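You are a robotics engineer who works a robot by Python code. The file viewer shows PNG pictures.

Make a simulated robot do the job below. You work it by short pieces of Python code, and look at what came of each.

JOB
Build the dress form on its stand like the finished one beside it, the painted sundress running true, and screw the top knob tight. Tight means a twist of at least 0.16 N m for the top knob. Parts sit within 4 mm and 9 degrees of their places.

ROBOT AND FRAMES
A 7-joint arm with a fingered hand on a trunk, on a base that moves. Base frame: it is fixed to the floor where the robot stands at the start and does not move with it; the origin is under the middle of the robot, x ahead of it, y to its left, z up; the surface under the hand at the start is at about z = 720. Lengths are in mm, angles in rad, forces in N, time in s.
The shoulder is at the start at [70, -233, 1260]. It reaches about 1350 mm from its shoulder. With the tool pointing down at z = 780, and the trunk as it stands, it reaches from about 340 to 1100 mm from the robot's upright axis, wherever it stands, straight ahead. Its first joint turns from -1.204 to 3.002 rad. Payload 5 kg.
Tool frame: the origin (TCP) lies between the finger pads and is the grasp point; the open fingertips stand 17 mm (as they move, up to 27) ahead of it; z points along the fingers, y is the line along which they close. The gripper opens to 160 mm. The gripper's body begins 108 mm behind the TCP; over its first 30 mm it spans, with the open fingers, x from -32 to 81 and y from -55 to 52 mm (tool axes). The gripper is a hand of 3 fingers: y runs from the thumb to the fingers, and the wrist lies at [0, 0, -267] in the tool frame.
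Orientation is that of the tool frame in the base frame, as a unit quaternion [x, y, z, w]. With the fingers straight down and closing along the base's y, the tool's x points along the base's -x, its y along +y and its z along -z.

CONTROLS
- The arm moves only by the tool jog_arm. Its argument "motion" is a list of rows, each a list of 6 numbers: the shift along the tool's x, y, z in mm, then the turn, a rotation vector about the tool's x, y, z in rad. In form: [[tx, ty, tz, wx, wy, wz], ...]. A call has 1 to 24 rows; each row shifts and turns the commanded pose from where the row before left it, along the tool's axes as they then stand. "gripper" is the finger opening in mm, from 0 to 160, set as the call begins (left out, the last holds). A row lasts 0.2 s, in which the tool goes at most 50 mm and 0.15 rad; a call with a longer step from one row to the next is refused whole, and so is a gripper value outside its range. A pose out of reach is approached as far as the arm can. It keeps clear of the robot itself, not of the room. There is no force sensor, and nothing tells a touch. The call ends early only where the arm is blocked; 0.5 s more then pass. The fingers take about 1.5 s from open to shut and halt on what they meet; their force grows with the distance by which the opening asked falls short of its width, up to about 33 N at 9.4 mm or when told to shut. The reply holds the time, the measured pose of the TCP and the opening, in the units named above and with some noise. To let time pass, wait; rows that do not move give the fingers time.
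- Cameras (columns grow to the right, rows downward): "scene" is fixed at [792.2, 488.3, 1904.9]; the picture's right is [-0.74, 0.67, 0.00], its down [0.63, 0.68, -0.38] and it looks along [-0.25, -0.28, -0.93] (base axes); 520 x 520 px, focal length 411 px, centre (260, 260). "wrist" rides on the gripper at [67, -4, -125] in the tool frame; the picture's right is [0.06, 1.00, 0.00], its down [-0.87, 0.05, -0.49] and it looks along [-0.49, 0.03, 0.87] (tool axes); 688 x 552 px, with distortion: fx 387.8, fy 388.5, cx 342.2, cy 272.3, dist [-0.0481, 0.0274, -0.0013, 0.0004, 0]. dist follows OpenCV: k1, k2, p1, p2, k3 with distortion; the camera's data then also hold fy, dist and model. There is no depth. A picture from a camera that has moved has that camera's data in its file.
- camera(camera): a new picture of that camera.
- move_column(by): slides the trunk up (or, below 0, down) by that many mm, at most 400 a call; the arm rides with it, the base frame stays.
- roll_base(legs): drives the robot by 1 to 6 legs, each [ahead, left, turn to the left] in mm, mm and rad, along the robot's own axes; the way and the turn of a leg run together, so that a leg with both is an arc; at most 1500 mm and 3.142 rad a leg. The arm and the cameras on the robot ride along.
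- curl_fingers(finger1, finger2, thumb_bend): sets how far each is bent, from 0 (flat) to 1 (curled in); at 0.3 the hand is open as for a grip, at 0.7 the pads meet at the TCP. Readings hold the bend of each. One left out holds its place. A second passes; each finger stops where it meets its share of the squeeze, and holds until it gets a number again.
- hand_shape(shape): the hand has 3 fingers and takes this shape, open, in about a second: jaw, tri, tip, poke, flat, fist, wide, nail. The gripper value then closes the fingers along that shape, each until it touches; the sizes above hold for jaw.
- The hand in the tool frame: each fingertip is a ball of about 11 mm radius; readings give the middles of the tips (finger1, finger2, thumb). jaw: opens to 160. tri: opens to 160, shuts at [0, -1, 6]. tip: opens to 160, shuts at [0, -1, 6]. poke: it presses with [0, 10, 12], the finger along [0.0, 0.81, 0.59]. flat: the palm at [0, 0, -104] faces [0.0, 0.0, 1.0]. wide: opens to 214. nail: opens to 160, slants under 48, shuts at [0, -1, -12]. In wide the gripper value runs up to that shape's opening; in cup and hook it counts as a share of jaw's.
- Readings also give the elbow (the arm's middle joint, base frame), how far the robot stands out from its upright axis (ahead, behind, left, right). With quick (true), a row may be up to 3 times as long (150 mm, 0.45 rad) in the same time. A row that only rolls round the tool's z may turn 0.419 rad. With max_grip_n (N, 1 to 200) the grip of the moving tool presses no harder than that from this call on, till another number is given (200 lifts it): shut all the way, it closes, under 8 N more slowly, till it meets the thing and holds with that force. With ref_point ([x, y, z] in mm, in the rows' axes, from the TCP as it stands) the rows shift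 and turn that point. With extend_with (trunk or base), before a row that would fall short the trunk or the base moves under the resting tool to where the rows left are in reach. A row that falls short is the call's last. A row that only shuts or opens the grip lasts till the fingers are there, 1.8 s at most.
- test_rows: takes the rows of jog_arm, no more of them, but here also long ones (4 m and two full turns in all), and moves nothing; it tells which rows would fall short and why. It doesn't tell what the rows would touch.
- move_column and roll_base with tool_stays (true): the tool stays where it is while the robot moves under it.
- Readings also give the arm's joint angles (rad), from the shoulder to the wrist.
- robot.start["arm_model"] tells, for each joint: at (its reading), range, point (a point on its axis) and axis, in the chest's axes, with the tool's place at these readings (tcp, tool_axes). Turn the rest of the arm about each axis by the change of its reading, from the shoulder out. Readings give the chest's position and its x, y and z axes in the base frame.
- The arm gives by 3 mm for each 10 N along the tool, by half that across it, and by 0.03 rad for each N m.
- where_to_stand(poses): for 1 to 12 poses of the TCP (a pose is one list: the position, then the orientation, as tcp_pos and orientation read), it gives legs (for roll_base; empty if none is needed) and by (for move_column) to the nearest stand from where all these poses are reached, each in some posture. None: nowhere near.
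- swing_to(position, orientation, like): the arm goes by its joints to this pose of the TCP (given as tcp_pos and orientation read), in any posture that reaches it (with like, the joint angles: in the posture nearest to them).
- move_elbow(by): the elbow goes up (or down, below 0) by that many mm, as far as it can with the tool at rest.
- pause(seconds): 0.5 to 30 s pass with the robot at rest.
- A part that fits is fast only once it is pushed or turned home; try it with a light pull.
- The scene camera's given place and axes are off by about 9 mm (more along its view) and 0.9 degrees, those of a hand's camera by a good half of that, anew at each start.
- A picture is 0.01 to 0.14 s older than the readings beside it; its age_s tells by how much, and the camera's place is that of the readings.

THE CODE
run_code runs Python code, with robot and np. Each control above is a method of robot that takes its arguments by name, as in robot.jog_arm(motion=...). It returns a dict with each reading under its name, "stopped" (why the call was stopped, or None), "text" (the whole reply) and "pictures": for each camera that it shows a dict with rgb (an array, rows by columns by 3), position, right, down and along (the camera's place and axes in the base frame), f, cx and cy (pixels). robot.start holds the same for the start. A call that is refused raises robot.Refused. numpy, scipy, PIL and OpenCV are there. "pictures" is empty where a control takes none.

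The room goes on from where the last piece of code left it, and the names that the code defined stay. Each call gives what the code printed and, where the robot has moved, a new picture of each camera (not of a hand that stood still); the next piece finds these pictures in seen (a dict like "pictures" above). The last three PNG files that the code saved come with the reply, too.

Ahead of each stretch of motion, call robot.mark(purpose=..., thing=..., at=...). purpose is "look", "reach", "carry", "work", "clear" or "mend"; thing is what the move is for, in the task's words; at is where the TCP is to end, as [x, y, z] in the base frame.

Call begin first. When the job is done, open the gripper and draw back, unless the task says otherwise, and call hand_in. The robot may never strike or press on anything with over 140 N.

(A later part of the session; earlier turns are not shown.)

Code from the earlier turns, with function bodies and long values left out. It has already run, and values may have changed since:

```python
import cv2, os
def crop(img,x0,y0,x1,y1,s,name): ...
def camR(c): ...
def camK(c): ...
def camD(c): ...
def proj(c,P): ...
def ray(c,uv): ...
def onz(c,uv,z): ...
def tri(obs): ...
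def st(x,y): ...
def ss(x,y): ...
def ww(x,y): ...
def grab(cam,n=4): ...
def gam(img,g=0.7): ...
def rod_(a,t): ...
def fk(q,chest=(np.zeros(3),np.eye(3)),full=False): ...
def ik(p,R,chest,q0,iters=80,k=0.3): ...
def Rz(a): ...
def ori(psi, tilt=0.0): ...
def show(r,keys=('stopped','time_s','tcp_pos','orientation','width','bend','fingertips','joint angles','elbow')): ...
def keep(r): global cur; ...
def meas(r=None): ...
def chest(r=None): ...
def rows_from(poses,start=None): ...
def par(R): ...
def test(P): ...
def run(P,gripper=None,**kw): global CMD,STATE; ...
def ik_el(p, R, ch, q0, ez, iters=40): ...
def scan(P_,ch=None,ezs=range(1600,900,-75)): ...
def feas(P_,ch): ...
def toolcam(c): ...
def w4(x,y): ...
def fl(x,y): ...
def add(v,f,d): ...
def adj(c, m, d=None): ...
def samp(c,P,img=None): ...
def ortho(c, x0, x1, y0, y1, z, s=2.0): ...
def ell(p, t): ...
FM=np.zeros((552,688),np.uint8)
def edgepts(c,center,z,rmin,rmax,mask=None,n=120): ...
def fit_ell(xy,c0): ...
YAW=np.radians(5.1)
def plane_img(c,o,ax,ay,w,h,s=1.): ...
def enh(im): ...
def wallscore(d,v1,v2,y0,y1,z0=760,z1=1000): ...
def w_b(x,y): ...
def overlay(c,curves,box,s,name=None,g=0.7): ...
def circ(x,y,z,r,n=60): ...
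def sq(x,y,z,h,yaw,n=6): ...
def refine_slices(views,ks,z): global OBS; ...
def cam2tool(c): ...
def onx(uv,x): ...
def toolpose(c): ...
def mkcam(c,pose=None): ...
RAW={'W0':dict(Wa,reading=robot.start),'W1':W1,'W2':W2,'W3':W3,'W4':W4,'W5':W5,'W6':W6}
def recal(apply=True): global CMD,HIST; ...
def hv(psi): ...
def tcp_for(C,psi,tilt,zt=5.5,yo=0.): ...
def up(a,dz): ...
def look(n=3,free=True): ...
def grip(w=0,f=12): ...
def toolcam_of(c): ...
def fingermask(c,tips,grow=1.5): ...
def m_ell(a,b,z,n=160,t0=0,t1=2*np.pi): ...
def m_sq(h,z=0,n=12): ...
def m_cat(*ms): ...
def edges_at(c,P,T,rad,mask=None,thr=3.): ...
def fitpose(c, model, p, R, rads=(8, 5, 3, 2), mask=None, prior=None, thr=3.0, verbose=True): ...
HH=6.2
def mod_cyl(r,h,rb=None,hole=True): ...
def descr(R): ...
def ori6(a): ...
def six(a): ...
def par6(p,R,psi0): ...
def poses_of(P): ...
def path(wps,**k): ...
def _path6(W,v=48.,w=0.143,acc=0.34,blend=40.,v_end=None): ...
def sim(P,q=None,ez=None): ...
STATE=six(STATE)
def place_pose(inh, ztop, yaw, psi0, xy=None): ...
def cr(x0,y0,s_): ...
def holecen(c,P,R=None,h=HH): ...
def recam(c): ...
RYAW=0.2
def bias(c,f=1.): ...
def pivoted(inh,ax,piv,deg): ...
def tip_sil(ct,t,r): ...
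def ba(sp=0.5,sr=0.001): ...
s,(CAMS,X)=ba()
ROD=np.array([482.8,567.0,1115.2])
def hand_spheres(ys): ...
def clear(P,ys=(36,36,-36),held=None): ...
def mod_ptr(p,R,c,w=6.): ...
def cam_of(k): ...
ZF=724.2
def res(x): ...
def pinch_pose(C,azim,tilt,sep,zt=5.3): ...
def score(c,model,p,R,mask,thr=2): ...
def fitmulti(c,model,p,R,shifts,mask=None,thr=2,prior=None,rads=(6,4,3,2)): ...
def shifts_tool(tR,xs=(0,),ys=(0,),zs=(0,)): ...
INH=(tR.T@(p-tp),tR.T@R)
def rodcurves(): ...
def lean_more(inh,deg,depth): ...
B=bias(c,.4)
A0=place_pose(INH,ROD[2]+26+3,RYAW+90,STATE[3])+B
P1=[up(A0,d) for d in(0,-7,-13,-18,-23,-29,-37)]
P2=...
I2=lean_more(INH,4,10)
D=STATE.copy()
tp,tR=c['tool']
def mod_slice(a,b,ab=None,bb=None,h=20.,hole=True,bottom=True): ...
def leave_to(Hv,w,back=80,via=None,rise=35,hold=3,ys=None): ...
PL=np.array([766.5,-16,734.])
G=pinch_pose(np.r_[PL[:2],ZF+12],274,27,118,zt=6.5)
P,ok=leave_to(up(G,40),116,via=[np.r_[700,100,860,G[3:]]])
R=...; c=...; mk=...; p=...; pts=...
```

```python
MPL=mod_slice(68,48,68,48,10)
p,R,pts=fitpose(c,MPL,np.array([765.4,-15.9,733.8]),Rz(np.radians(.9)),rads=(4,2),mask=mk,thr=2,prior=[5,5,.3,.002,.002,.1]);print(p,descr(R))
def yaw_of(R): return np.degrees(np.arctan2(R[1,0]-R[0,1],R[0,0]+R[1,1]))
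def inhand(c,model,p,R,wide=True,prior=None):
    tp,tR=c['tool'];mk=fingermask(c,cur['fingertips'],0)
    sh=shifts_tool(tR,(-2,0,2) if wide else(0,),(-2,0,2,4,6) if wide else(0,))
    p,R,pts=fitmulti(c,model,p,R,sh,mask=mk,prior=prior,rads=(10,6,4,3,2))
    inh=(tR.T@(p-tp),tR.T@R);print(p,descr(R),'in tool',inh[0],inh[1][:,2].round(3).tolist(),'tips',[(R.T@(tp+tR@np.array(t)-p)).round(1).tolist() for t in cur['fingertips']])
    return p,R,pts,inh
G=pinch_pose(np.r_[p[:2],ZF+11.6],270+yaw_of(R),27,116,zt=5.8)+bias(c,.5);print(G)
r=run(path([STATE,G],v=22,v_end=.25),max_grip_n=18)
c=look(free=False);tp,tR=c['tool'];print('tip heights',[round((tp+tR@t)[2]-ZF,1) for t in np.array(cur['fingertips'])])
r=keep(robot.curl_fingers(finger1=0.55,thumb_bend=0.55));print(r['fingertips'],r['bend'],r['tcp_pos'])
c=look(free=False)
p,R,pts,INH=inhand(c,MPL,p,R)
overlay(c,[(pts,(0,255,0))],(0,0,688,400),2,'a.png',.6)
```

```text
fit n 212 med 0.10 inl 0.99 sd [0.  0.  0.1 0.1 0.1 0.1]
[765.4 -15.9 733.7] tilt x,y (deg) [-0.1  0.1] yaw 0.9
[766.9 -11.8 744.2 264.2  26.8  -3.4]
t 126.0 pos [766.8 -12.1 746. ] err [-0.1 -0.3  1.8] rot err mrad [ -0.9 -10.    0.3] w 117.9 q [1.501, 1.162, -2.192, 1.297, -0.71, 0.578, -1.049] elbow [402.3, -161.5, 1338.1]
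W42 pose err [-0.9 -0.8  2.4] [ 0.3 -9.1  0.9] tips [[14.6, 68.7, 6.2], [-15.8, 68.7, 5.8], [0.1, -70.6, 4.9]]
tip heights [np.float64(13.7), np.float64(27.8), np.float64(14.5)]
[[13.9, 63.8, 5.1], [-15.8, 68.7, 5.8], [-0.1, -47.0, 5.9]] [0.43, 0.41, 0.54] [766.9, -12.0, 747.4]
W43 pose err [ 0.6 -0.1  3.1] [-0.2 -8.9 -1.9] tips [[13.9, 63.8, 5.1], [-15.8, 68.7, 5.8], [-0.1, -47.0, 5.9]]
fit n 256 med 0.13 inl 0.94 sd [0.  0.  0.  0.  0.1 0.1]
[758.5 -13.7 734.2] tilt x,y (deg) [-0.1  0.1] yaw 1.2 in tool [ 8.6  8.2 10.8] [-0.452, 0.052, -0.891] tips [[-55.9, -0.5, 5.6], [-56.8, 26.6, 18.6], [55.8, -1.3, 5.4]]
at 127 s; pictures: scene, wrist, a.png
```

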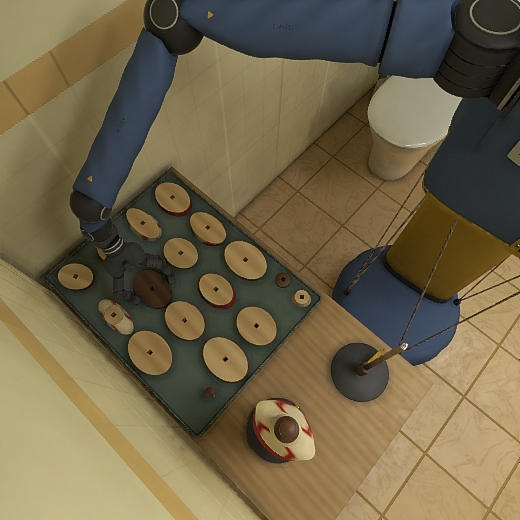

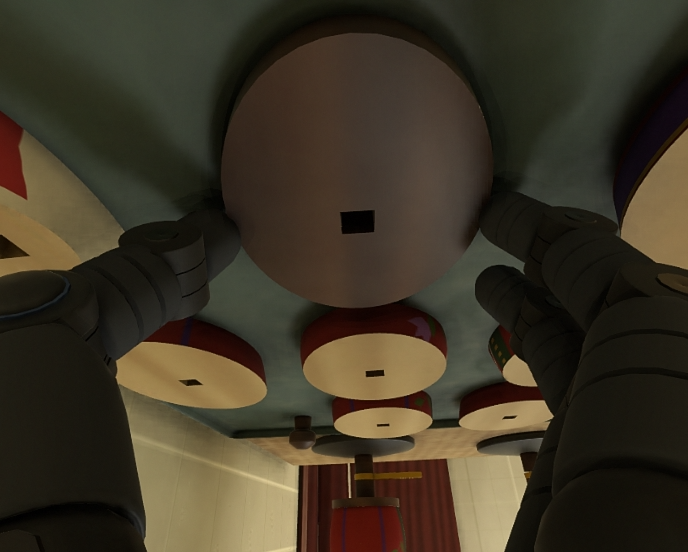

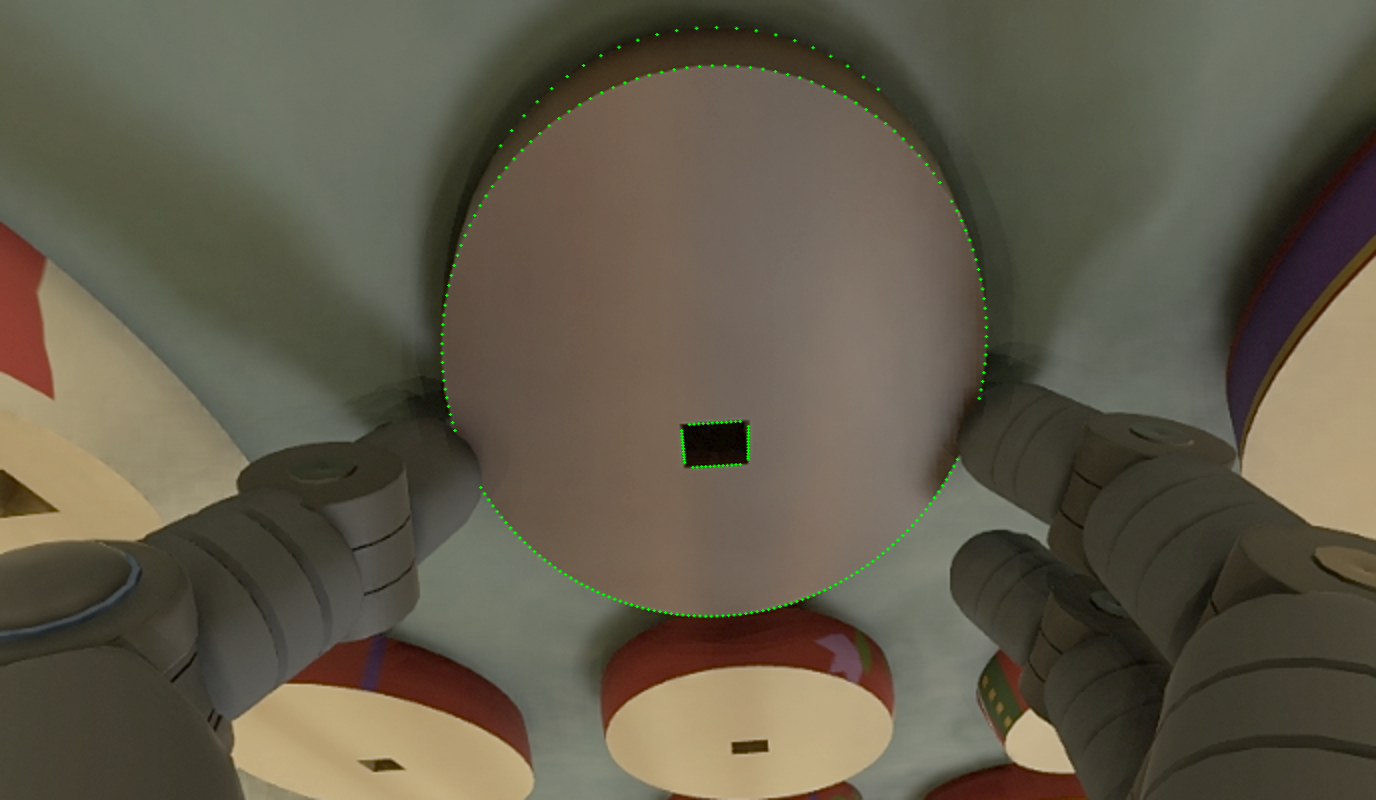

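```python
def bend_of(y): return float(0.3+(91-abs(y))/200)
def tip_h(c): tp,tR=c['tool'];return np.array([(tp+tR@t)[2]-ZF for t in np.array(cur['fingertips'])])
robot.mark(purpose='mend',thing='brown plate',at=[760,-10,743])
r=keep(robot.curl_fingers(finger1=bend_of(72),thumb_bend=bend_of(55)));print(r['fingertips'],r['tcp_pos'])
c=look(free=False);tp,tR=c['tool']
p,R,pts,_=inhand(c,MPL,p,R,wide=False)
t1,t2,t3=[tp+tR@t for t in np.array(cur['fingertips'])];mid=(t1+t3)/2;d=np.r_[(p-mid)[:2],ZF+11.3-mid[2]];print('shift',d,tip_h(c))
r=run(np.array([STATE+np.r_[d*[1,1,.5],0,0,0],STATE+np.r_[d,0,0,0]]),max_grip_n=28)
c=look(free=False);print(tip_h(c))
```

```text
[[15.0, 69.7, 6.0], [-15.8, 68.7, 5.8], [-0.3, -67.8, 4.3]] [766.4, -11.3, 745.7]
W44 pose err [-1.3 -0.1  1.6] [-0.4 -6.4 -1.1] tips [[15.0, 69.7, 6.0], [-15.8, 68.7, 5.8], [-0.3, -67.8, 4.3]]
fit n 169 med 0.35 inl 0.79 sd [0.1 0.1 0.1 0.1 0.2 0.2]
[759.7 -12.7 733.2] tilt x,y (deg) [ 8.8 -0.1] yaw -2.0 in tool [ 7.2  5.1 10.9] [-0.461, -0.101, -0.882] tips [[-64.8, -4.9, -5.8], [-63.4, 22.3, 8.7], [71.7, -1.2, 16.6]]
shift [-4.1  3.2 -2.4] [13.1 27.1 14.3]
t 129.5 pos [764.2  -9.6 744.8] err [ 1.4 -1.   3. ] rot err mrad [-2.6 -8.2 -0.7] w 125.9 q [1.44, 1.166, -2.117, 1.288, -0.737, 0.557, -1.068] elbow [402.7, -160.6, 1333.9]
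W45 pose err [ 1.9 -0.9  3.3] [-2.  -7.4 -2.1] tips [[15.1, 75.2, 5.8], [-15.8, 68.7, 5.8], [0.1, -65.4, 3.3]]
[12.8 26.3 14.6]
at 129 s; pictures: scene, wrist
```

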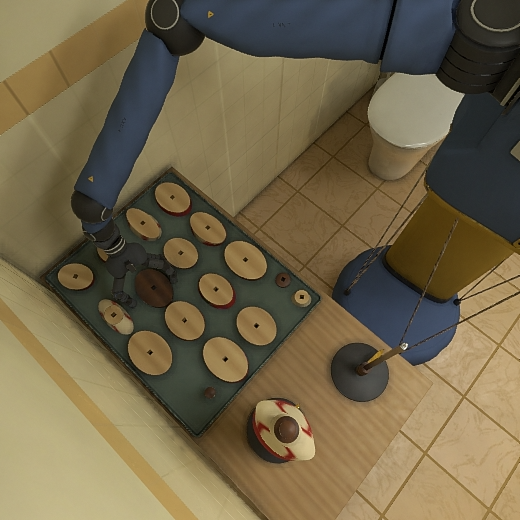

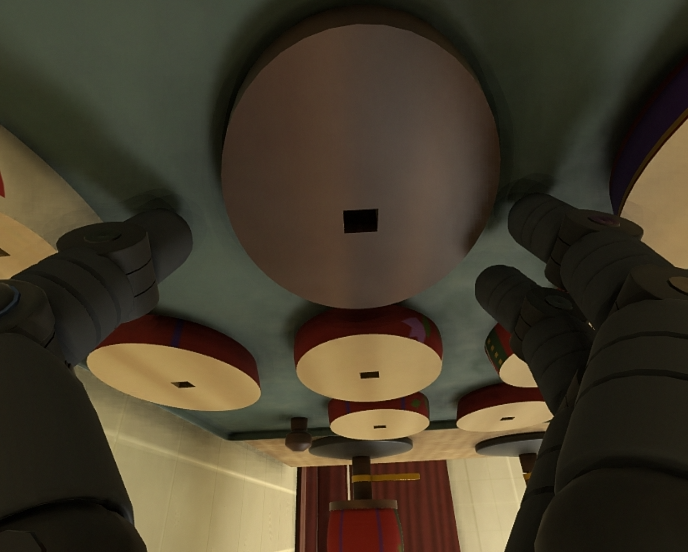

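```python
FLAT=[5,5,1,.004,.004,.1]
p,R,pts,_=inhand(c,MPL,np.array([758.5,-13.7,733.8]),Rz(np.radians(1.2)),wide=True,prior=FLAT)
r=run(np.array([up(STATE,2.7)]))
c=look(free=False);tp,tR=c['tool'];print(tip_h(c))
p,R,pts,inh=inhand(c,MPL,p,R,wide=False,prior=FLAT)
yth=inh[0][1]-57.0;print('thumb contact at',yth)
r=keep(robot.curl_fingers(finger1=0.56,thumb_bend=bend_of(abs(yth)-3.5)));print(r['fingertips'],r['bend'],r['tcp_pos'])
c=look(free=False);p,R,pts,inh=inhand(c,MPL,p,R,prior=[5,5,2,.05,.05,.1])
r=run(np.array([up(STATE,d) for d in(1.5,3.5,7,12,18)]))
c=look(free=False);tp,tR=c['tool'];p,R,pts,INH=inhand(c,MPL,tp+tR@inh[0],tR@inh[1])
overlay(c,[(pts,(0,255,0))],(0,0,688,400),2,'a.png',.6)
```

```text
fit n 269 med 0.13 inl 0.96 sd [0.  0.  0.  0.  0.1 0.1]
[754.6 -13.9 733.9] tilt x,y (deg) [-0.1  0.1] yaw 0.5 in tool [10.1  9.   8. ] [-0.45, 0.052, -0.892] tips [[-66.3, 2.0, 3.2], [-56.1, 28.6, 16.8], [75.0, -1.5, 4.8]]
t 130.2 pos [760.6  -9.3 746.5] err [-2.2 -0.7  2. ] rot err mrad [-3.1  2.5 -2.5] w 118.6 q [1.443, 1.164, -2.119, 1.29, -0.749, 0.562, -1.068] elbow [403.3, -162.1, 1336.3]
W46 pose err [-2.1 -0.8  1.7] [-2.4  3.1 -1.1] tips [[15.1, 70.8, 7.8], [-15.8, 68.7, 5.8], [0.1, -62.1, 3.1]]
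[12.6 28.1 15.3]
fit n 270 med 0.11 inl 0.97 sd [0.  0.  0.  0.  0.1 0.1]
[753.5 -13.6 734.2] tilt x,y (deg) [-0.2  0.1] yaw 0.8 in tool [9.9 5.9 8.8] [-0.449, 0.065, -0.891] tips [[-65.0, 2.5, 2.8], [-58.8, 28.7, 18.3], [68.7, -1.8, 5.1]]
thumb contact at -51.111102980938185
[[15.4, 46.8, 7.8], [-15.8, 68.7, 5.8], [-0.4, -57.3, 3.9]] [0.51, 0.41, 0.46] [762.9, -8.3, 750.3]
W47 pose err [-0.4  0.4  6.2] [  0.4 -12.8   0.3] tips [[15.4, 46.8, 7.8], [-15.8, 68.7, 5.8], [-0.4, -57.3, 3.9]]
fit n 42 med 0.38 inl 0.83 sd [1.  0.3 0.5 0.5 2.  2.5]
[748.7 -12.9 734.9] tilt x,y (deg) [1.2 2.1] yaw 5.2 in tool [12.8 12.4 11.8] [-0.487, 0.029, -0.873] tips [[-34.5, 2.4, 3.2], [-50.5, 32.2, 20.8], [70.3, -5.6, 11.3]]
t 133.7 pos [762.   -9.6 764.1] err [-0.8 -1.   1.6] rot err mrad [-1.8  1.  -2.9] w 75.0 q [1.471, 1.182, -2.114, 1.312, -0.778, 0.553, -1.072] elbow [393.7, -168.3, 1345.1]
W48 pose err [-1.  -0.8  2. ] [-0.7 -0.2 -2.3] tips [[15.1, 37.8, 8.1], [-15.8, 68.7, 5.8], [-0.3, -50.5, 6.7]]
fit n 55 med 0.37 inl 0.60 sd [0.3 0.2 0.2 0.1 0.8 0.8]
[747.3 -16.2 751.8] tilt x,y (deg) [-14.7  -0.8] yaw 16.0 in tool [13.5 12.9  8.3] [-0.391, 0.31, -0.867] tips [[-22.6, 7.6, 7.3], [-35.2, 42.2, 30.9], [62.3, -12.9, -12.8]]
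at 134 s; pictures: scene, wrist, a.png
```

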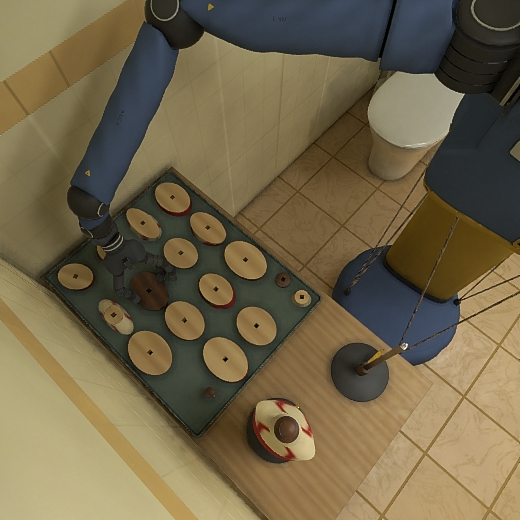

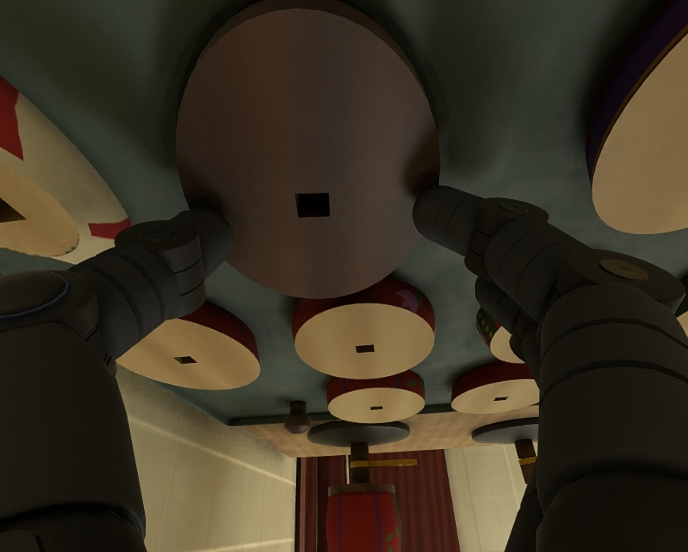

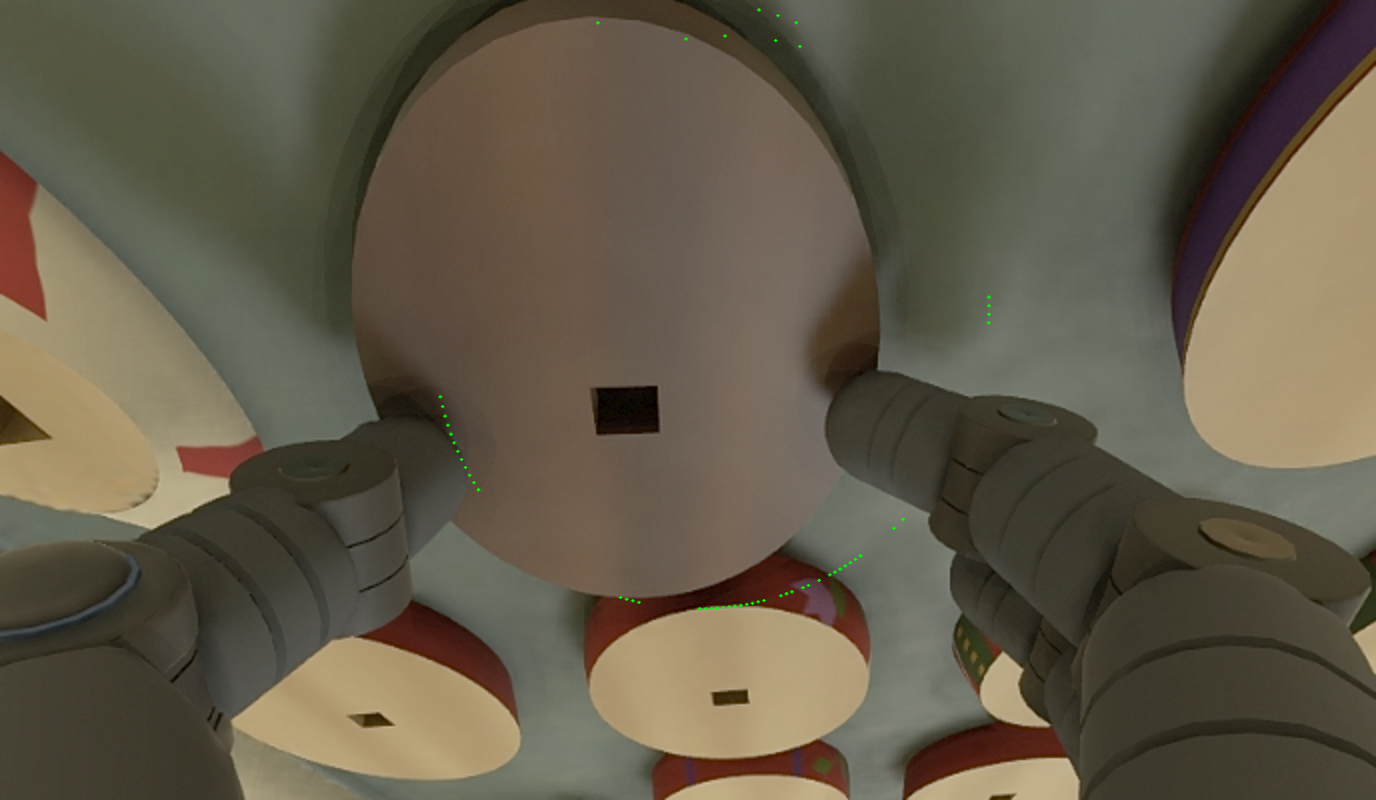

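```python
def fit_flat(c,model,p,R,rng=(0,),mk=None):
    mk=fingermask(c,cur['fingertips'],0) if mk is None else mk
    return fitmulti(c,model,np.array(p,float),R,[np.array([x,y,0.]) for x in rng for y in rng],mask=mk,prior=[8,8,.5,.003,.003,.1],rads=(10,6,4,3,2))
h0=onz(c,[313,205],733.8)[0];p,R,pts=fit_flat(c,MPL,h0,Rz(np.radians(1)));print(p,descr(R))
def pose_for(inh_p,p,psi,tilt=0,roll=0):
    a=np.r_[0,0,0,psi,tilt,roll];return np.r_[p-ori6(a)@inh_p,psi,tilt,roll]
# thumb centre 60.5 from the plate's centre, 12.2 above the tray; fingers 13.4 above it
yw=yaw_of(R);G=pose_for(np.array([4,-89+60.5,5.5]),np.r_[p[:2],ZF+12.8],270+yw,0,-1.3);print(G,[(G[:3]+ori6(G)@t)[2]-ZF for t in np.array([[15,32,6.2],[-15,32,6.2],[0,-89,4.6]])])
r=run(path([STATE,up(G,26)],v=30))
r=keep(robot.curl_fingers(finger1=0.595,finger2=0.595,thumb_bend=0.312));print(r['fingertips'],r['bend'])
c=look();tp,tR=c['tool'];p,R,pts=fit_flat(c,MPL,p,R)
print(p,descr(R),'tips',[(R.T@(tp+tR@np.array(t)-p)).round(1).tolist() for t in cur['fingertips']],tip_h(c))
overlay(c,[(pts,(0,255,0))],(0,0,688,400),2,'a.png',.6)
```

```text
fit n 77 med 0.46 inl 0.66 sd [0.1 0.1 0.2 0.1 0.1 0.3]
[770.6  -4.2 736.1] tilt x,y (deg) [ 0.2 -0.4] yaw 9.7
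[741.9  -5.1 743.1 279.7   0.   -1.3] [np.float64(13.472763854627374), np.float64(13.472763854627374), np.float64(12.327184667237134)]
t 135.5 pos [741.5  -6.4 770.3] err [-0.4 -1.3  1.2] rot err mrad [-0.9 -0.1 -1.3] w 74.8 q [1.6, 1.131, -2.18, 1.548, -1.011, 0.026, -1.171] elbow [424.3, -150.2, 1370.9]
[[15.3, 32.1, 5.6], [-15.4, 32.5, 6.3], [0.1, -78.9, 7.9]] [0.59, 0.59, 0.36]
W49 pose err [ 0.1 -1.2  1.9] [-2.4  1.1 -0.8] tips [[15.3, 32.1, 5.6], [-15.4, 32.5, 6.3], [0.1, -78.9, 7.9]]
fit n 58 med 0.46 inl 0.66 sd [0.1 0.1 0.2 0.1 0.2 0.2]
[769.5  -6.8 734.3] tilt x,y (deg) [ 0.2 -0.4] yaw 7.9 tips [[-58.9, -11.8, 31.9], [-60.3, 18.8, 30.9], [51.5, 6.8, 26.9]] [42.  41.3 37. ]
at 137 s; pictures: scene, wrist, a.png
```

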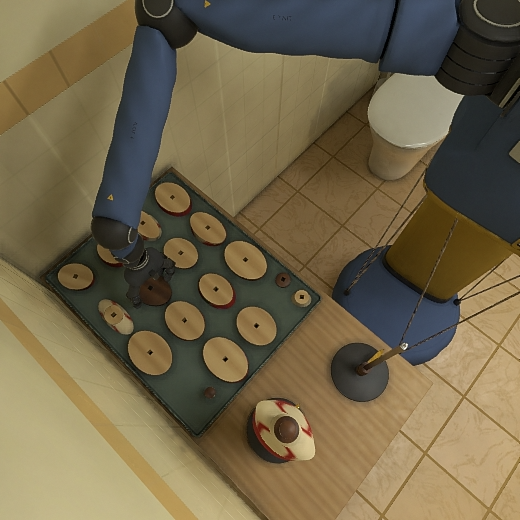

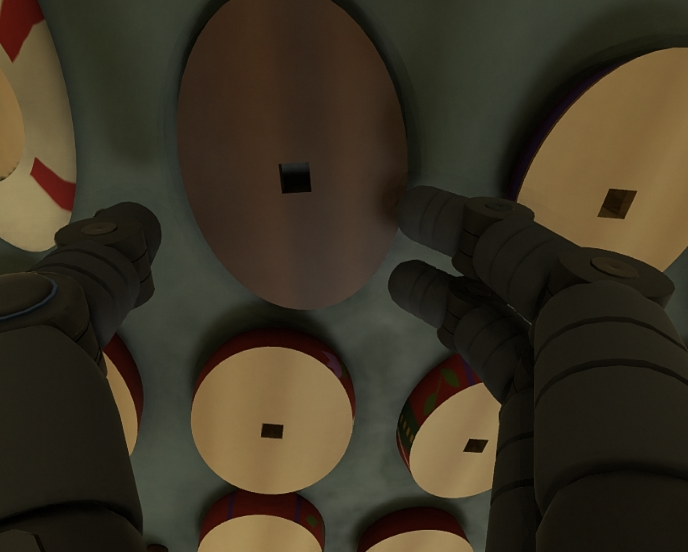

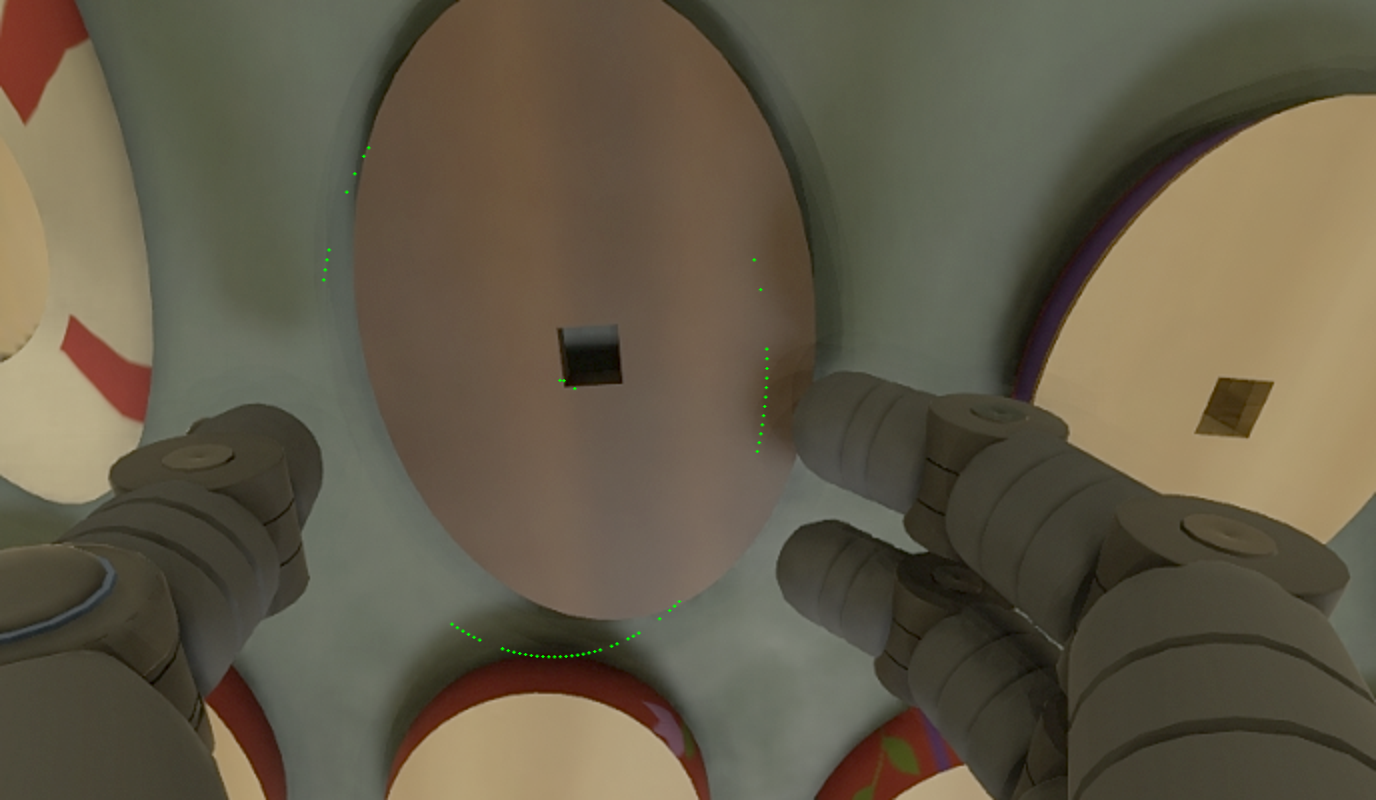

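```python
def quality(c,model,p,R,mk):
    P,T=model(p,R,c);uv=proj(c,P@R.T+p);vis=(uv[:,0]>4)&(uv[:,0]<683)&(uv[:,1]>4)&(uv[:,1]<547)
    vis&=mk[np.clip(uv[:,1].astype(int),0,551),np.clip(uv[:,0].astype(int),0,687)]==0
    return score(c,model,p,R,mk)/max(vis.sum(),1)
def find_hole(c,near,rad=70):
    g=c['rgb'].astype(float).mean(-1);bg=cv2.medianBlur(g.astype(np.uint8),61).astype(float);m=((g<.62*bg)&(fingermask(c,c['reading']['fingertips'],0)==0)).astype(np.uint8)
    n,lab,stt,cen=cv2.connectedComponentsWithStats(m);best=None
    for i in range(1,n):
        w,h,a=stt[i,2:5];d=np.linalg.norm(cen[i]-near)
        if 150<a<2500 and a>.45*w*h and w<70 and h<70 and d<rad and(best is None or d<best[0]):best=(d,cen[i])
    return None if best is None else best[1]
mk=fingermask(c,cur['fingertips'],0)
p,R,pts=fitmulti(c,MPL,onz(c,[295,178],733.8)[0],Rz(np.radians(2)),[np.zeros(3)],mask=mk,prior=[8,8,.5,.003,.003,.1],rads=(14,10,6,4,3,2));print(p,descr(R),quality(c,MPL,p,R,mk))
for k,uv in(('W47',None),('W48',[313,205])):
    cc=cam_of(k);m2=fingermask(cc,RAW[k]['reading']['fingertips'],0);uv=find_hole(cc,np.array([320,210.]));print(k,uv)
    p2,R2,_=fitpose(cc,MPL,onz(cc,uv,740)[0],Rz(np.radians(2)),rads=(20,14,10,6,4,3,2),mask=m2,thr=2);tp2,tR2=cc['tool']
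    print(p2,descr(R2),quality(cc,MPL,p2,R2,m2),[(R2.T@(tp2+tR2@np.array(t)-p2)).round(1).tolist() for t in RAW[k]['reading']['fingertips']])
overlay(c,[(pts,(0,255,0))],(0,0,688,400),2,'a.png',.6)
crop(gam(RAW['W47']['rgb'],.5),100,120,600,320,3,'b.png')
```

```text
fit n 213 med 0.11 inl 1.00 sd [0.  0.  0.1 0.1 0.1 0.1]
[761.9 -19.8 733.9] tilt x,y (deg) [ 0. -0.] yaw 16.6 0.9906103286384976
W47 [291.1 213.9]
fit n 249 med 0.14 inl 0.97 sd [0.  0.  0.  0.  0.1 0.1]
[778.3 -12.7 734.7] tilt x,y (deg) [0.2 0. ] yaw -2.6 0.952191235059761 [[-64.0, -3.7, 4.0], [-83.7, 24.3, 20.8], [41.0, 2.8, 10.2]]
W48 [312.6 204.6]
fit n 229 med 0.12 inl 0.98 sd [0.  0.  0.  0.  0.1 0.1]
[769.6 -12.7 742.9] tilt x,y (deg) [-0.5 -2.3] yaw -2.0 0.9653679653679653 [[-46.9, -3.7, 10.3], [-74.8, 25.5, 27.1], [42.4, 3.4, 12.3]]
at 137 s; pictures: a.png, b.png
```

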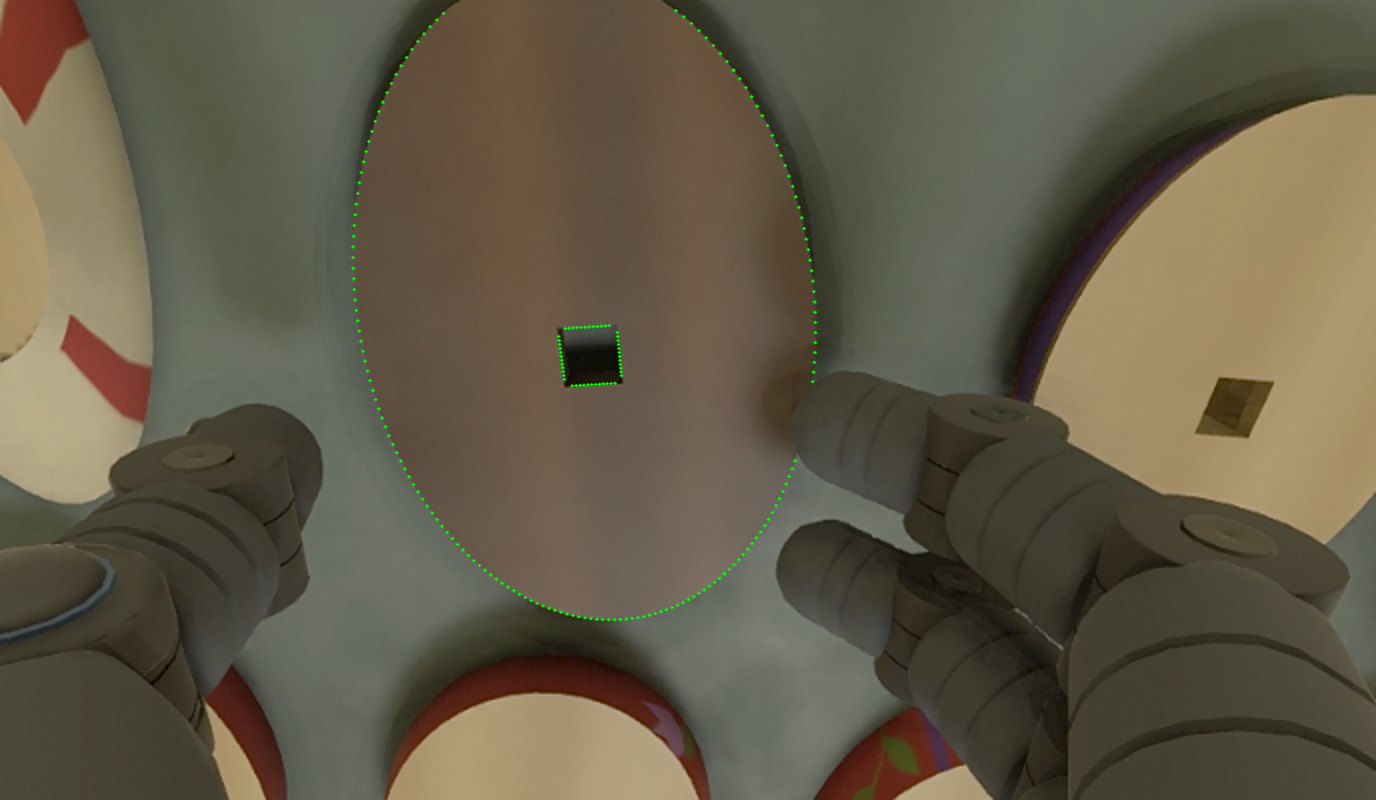

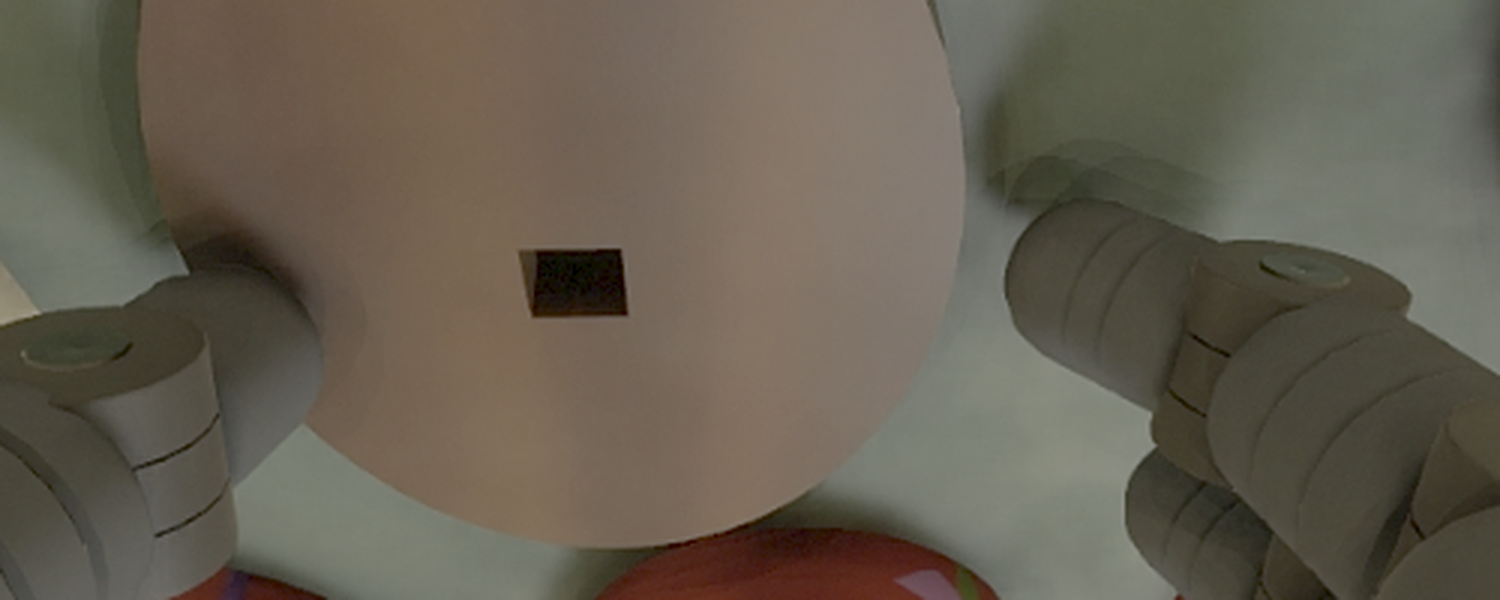

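```python
yw=yaw_of(R);G=pose_for(np.array([4,-89+60.5,5.5]),np.r_[p[:2],ZF+12.8],270+yw,0,-1.3);G[:3]+=[0,.6,-1.0]
r=run(path([STATE,up(G,22),up(G,4)],v=14,w=.06,blend=6))
c=look();tp,tR=c['tool'];mk=fingermask(c,cur['fingertips'],0);p,R,pts=fit_flat(c,MPL,p,R)
print(p,descr(R),quality(c,MPL,p,R,mk),'tips',[(R.T@(tp+tR@np.array(t)-p)).round(1).tolist() for t in cur['fingertips']],tip_h(c))
overlay(c,[(pts,(0,255,0))],(0,0,688,400),2,'a.png',.6)
```

```text
t 138.3 pos [733.8 -25.1 747.6] err [ 0.2 -1.6  1.5] rot err mrad [-6.4 -2.2  1.9] w 113.2 q [1.553, 1.148, -2.152, 1.527, -0.997, 0.012, -1.326] elbow [410.1, -155.8, 1354.3]
W50 pose err [-0.3 -1.1  2.1] [-4.9 -0.4  2.1] tips [[15.3, 32.1, 5.6], [-15.4, 32.5, 6.3], [-0.1, -94.7, 4.3]]
fit n 248 med 0.12 inl 1.00 sd [0.  0.  0.1 0.1 0.1 0.1]
[761.8 -20.2 734.3] tilt x,y (deg) [-0.  0.] yaw 16.5 0.9919354838709677 tips [[-60.8, -11.5, 9.2], [-61.3, 19.2, 8.4], [66.0, 4.2, 7.4]] [19.3 18.5 17.5]
at 138 s; pictures: scene, wrist, a.png
```

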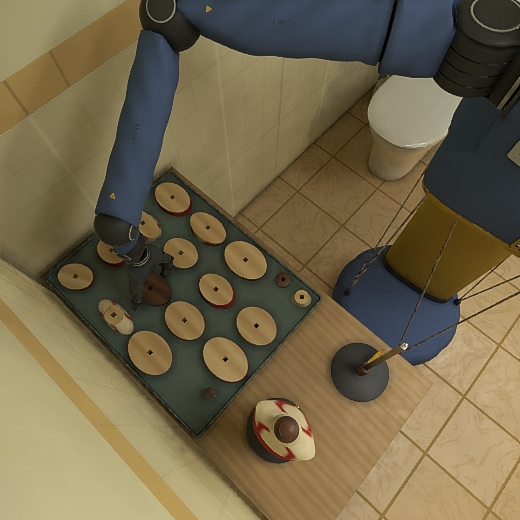

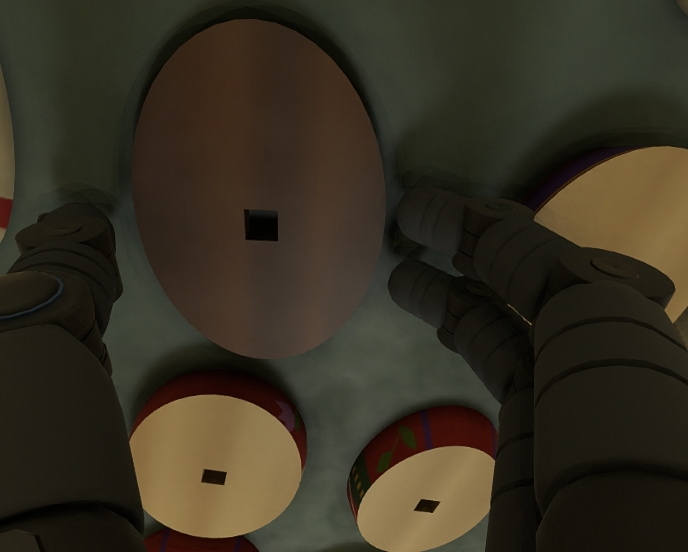

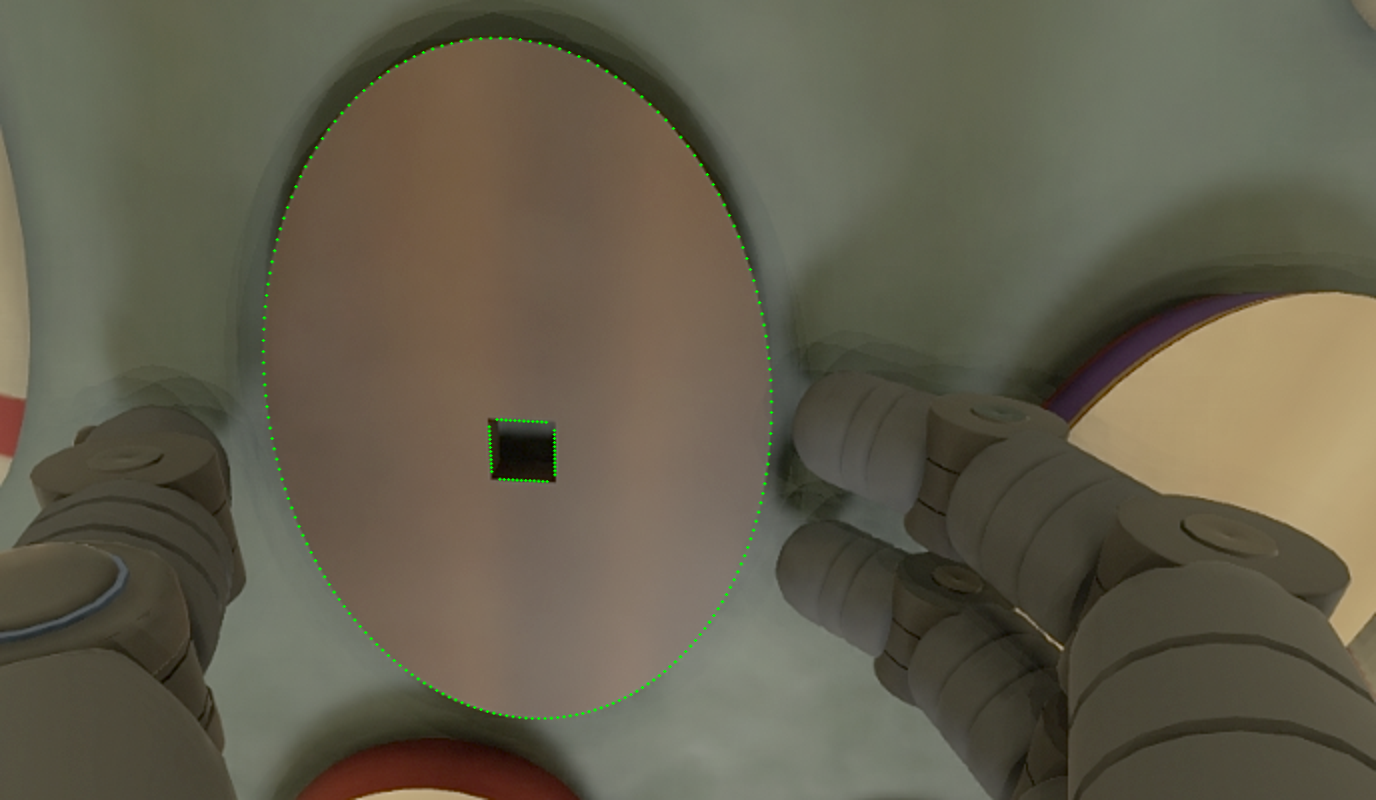

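```python
d=-hv(yaw_of(R))*5.8+[0,0,-5.6]
r=run(np.array([STATE+np.r_[d*[.6,.6,.35],0,0,0],STATE+np.r_[d*[.9,.9,.75],0,0,0],STATE+np.r_[d,0,0,0]]),max_grip_n=12)
def state_of(c,model,p,R,flat=False,uv=None):
    tp,tR=c['tool'];mk=fingermask(c,cur['fingertips'],0);best=None;u=find_hole(c,proj(c,p)[0])
    starts=[p]+([onz(c,u,p[2])[0]] if u is not None else [])
    for s0 in starts:
        for dy in(0,-5,5):
            p2,R2,pts=fitpose(c,model,s0.copy(),Rz(np.radians(dy))@R,rads=(14,10,6,4,3,2),mask=mk,thr=2,prior=[8,8,.7,.003,.003,.15] if flat else[10,10,10,.15,.15,.15],verbose=False);q=quality(c,model,p2,R2,mk)
            if best is None or q>best[0]:best=(q,p2,R2,pts)
            if q>.93:break
        if best[0]>.93:break
    q,p,R,pts=best;inh=(tR.T@(p-tp),tR.T@R)
    print('Q %.2f'%q,p,descr(R),'in tool',inh[0],inh[1][:,2].round(3).tolist(),'tips',[(R.T@(tp+tR@np.array(t)-p)).round(1).tolist() for t in cur['fingertips']])
    return q,p,R,pts,inh
c=look(free=False);q,p,R,pts,inh=state_of(c,MPL,p,R,True);print(tip_h(c))
r=keep(robot.curl_fingers(finger1=0.68,finger2=0.68));print(r['fingertips'],r['bend'],r['tcp_pos'])
c=look(free=False);q,p,R,pts,inh=state_of(c,MPL,p,R)
overlay(c,[(pts,(0,255,0))],(0,0,688,400),2,'a.png',.6)
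```

```text
t 139.3 pos [727.7 -26.1 742.6] err [-0.3 -1.   2.1] rot err mrad [-6.4 -2.2  1.9] w 115.0 q [1.545, 1.152, -2.154, 1.531, -0.988, 0.007, -1.328] elbow [409.7, -158.6, 1348.9]
W51 pose err [-0.1 -0.7  1.8] [-6.4 -0.6  1.9] tips [[15.3, 32.1, 5.6], [-15.4, 32.5, 6.3], [0.6, -97.6, 3.5]]
Q 0.98 [762.2 -20.  734.2] tilt x,y (deg) [-0.   0.1] yaw 16.5 in tool [  4.2 -34.7   7.3] [0.004, 0.024, -1.0] tips [[-66.7, -11.3, 3.3], [-67.2, 19.4, 2.5], [63.0, 3.9, 2.3]]
[13.4 12.5 12.3]
[[14.9, 28.2, 7.5], [-14.6, 28.9, 6.7], [0.6, -97.6, 3.5]] [0.61, 0.61, 0.31] [726.5, -26.7, 744.9]
W52 pose err [-1. -1.  4.] [-3.7  6.5  1.1] tips [[14.9, 28.2, 7.5], [-14.6, 28.9, 6.7], [0.6, -97.6, 3.5]]
Q 0.98 [761.9 -19.8 734.6] tilt x,y (deg) [0.1 0.1] yaw 16.5 in tool [  3.9 -35.6   8.9] [-0.0, 0.028, -1.0] tips [[-63.7, -11.2, 3.2], [-64.5, 18.3, 4.0], [62.1, 3.5, 3.7]]
at 140 s; pictures: scene, wrist, a.png
```

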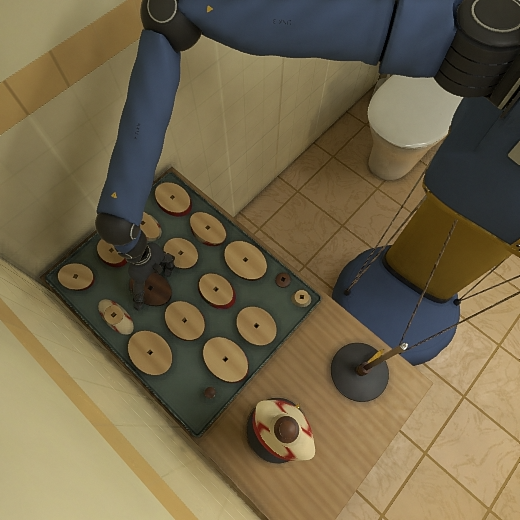

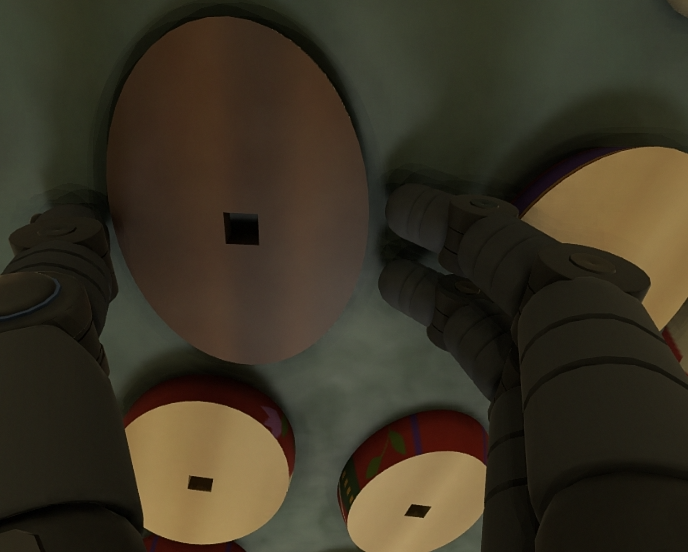

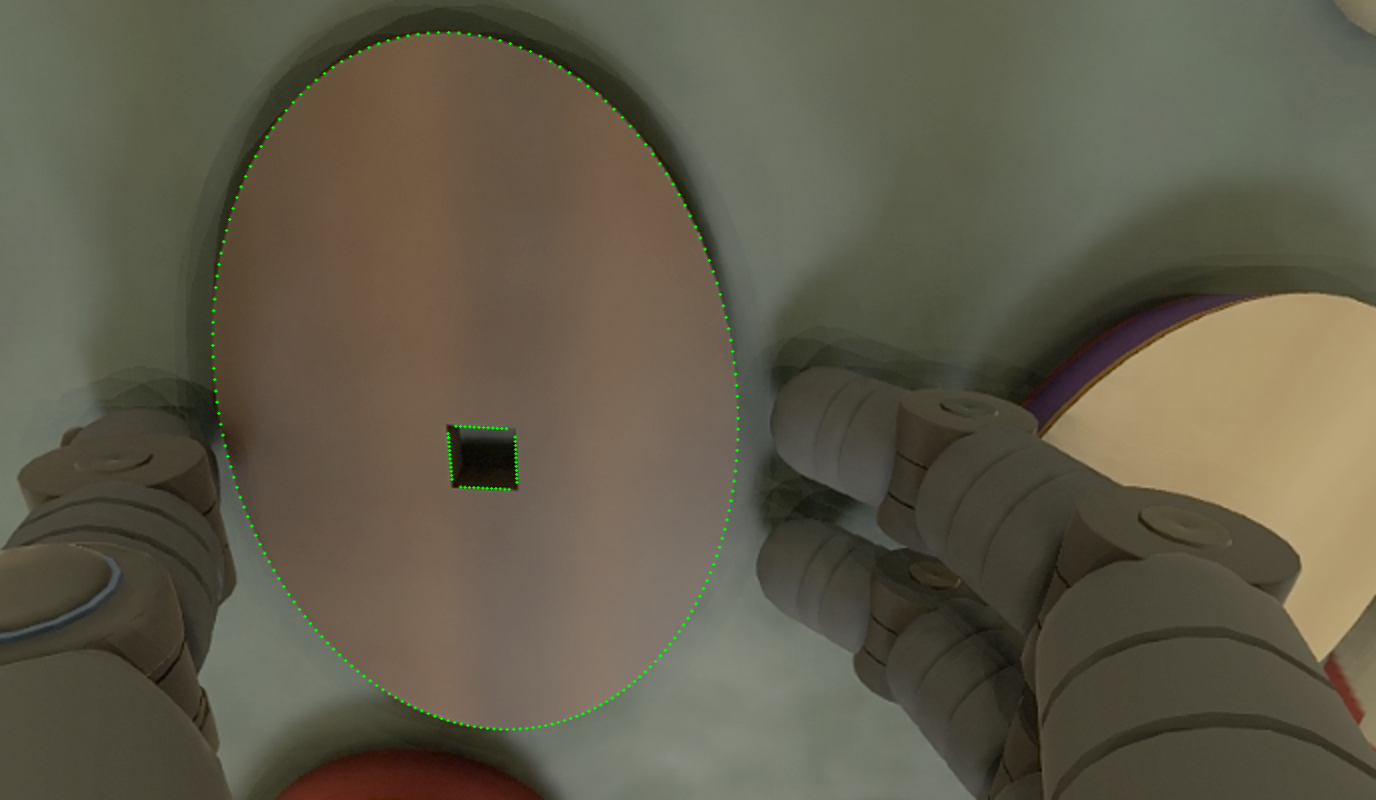

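```python
d=np.r_[-hv(16.5)*2.5+[0,0,2.6],0,0,-0.7]
r=run(np.array([STATE+d*[.5,.5,1,1,1,1],STATE+d,STATE+d,STATE+d]))
c=look(free=False);q,p,R,pts,inh=state_of(c,MPL,p,R);print(tip_h(c))
overlay(c,[(pts,(0,255,0))],(0,0,688,400),2,'a.png',.6)
```

```text
t 141.3 pos [725.  -26.5 743.4] err [-0.6 -0.6  0.3] rot err mrad [-1.7 -2.3 -0.9] w 108.7 q [1.546, 1.152, -2.152, 1.529, -1.002, 0.014, -1.326] elbow [408.3, -158.3, 1352.5]
W53 pose err [ 0.1 -0.4  0.6] [-1.5 -1.4  0.3] tips [[14.7, 25.3, 8.4], [-14.6, 28.9, 6.7], [0.6, -97.6, 3.5]]
Q 0.98 [762.  -19.6 733.5] tilt x,y (deg) [-0.   0.1] yaw 16.4 in tool [  4. -37.   9.] [0.001, 0.034, -0.999] tips [[-62.2, -10.9, 2.7], [-65.8, 18.4, 4.5], [60.8, 3.6, 3.4]]
[12.  13.8 12.7]
at 141 s; pictures: scene, wrist, a.png
```

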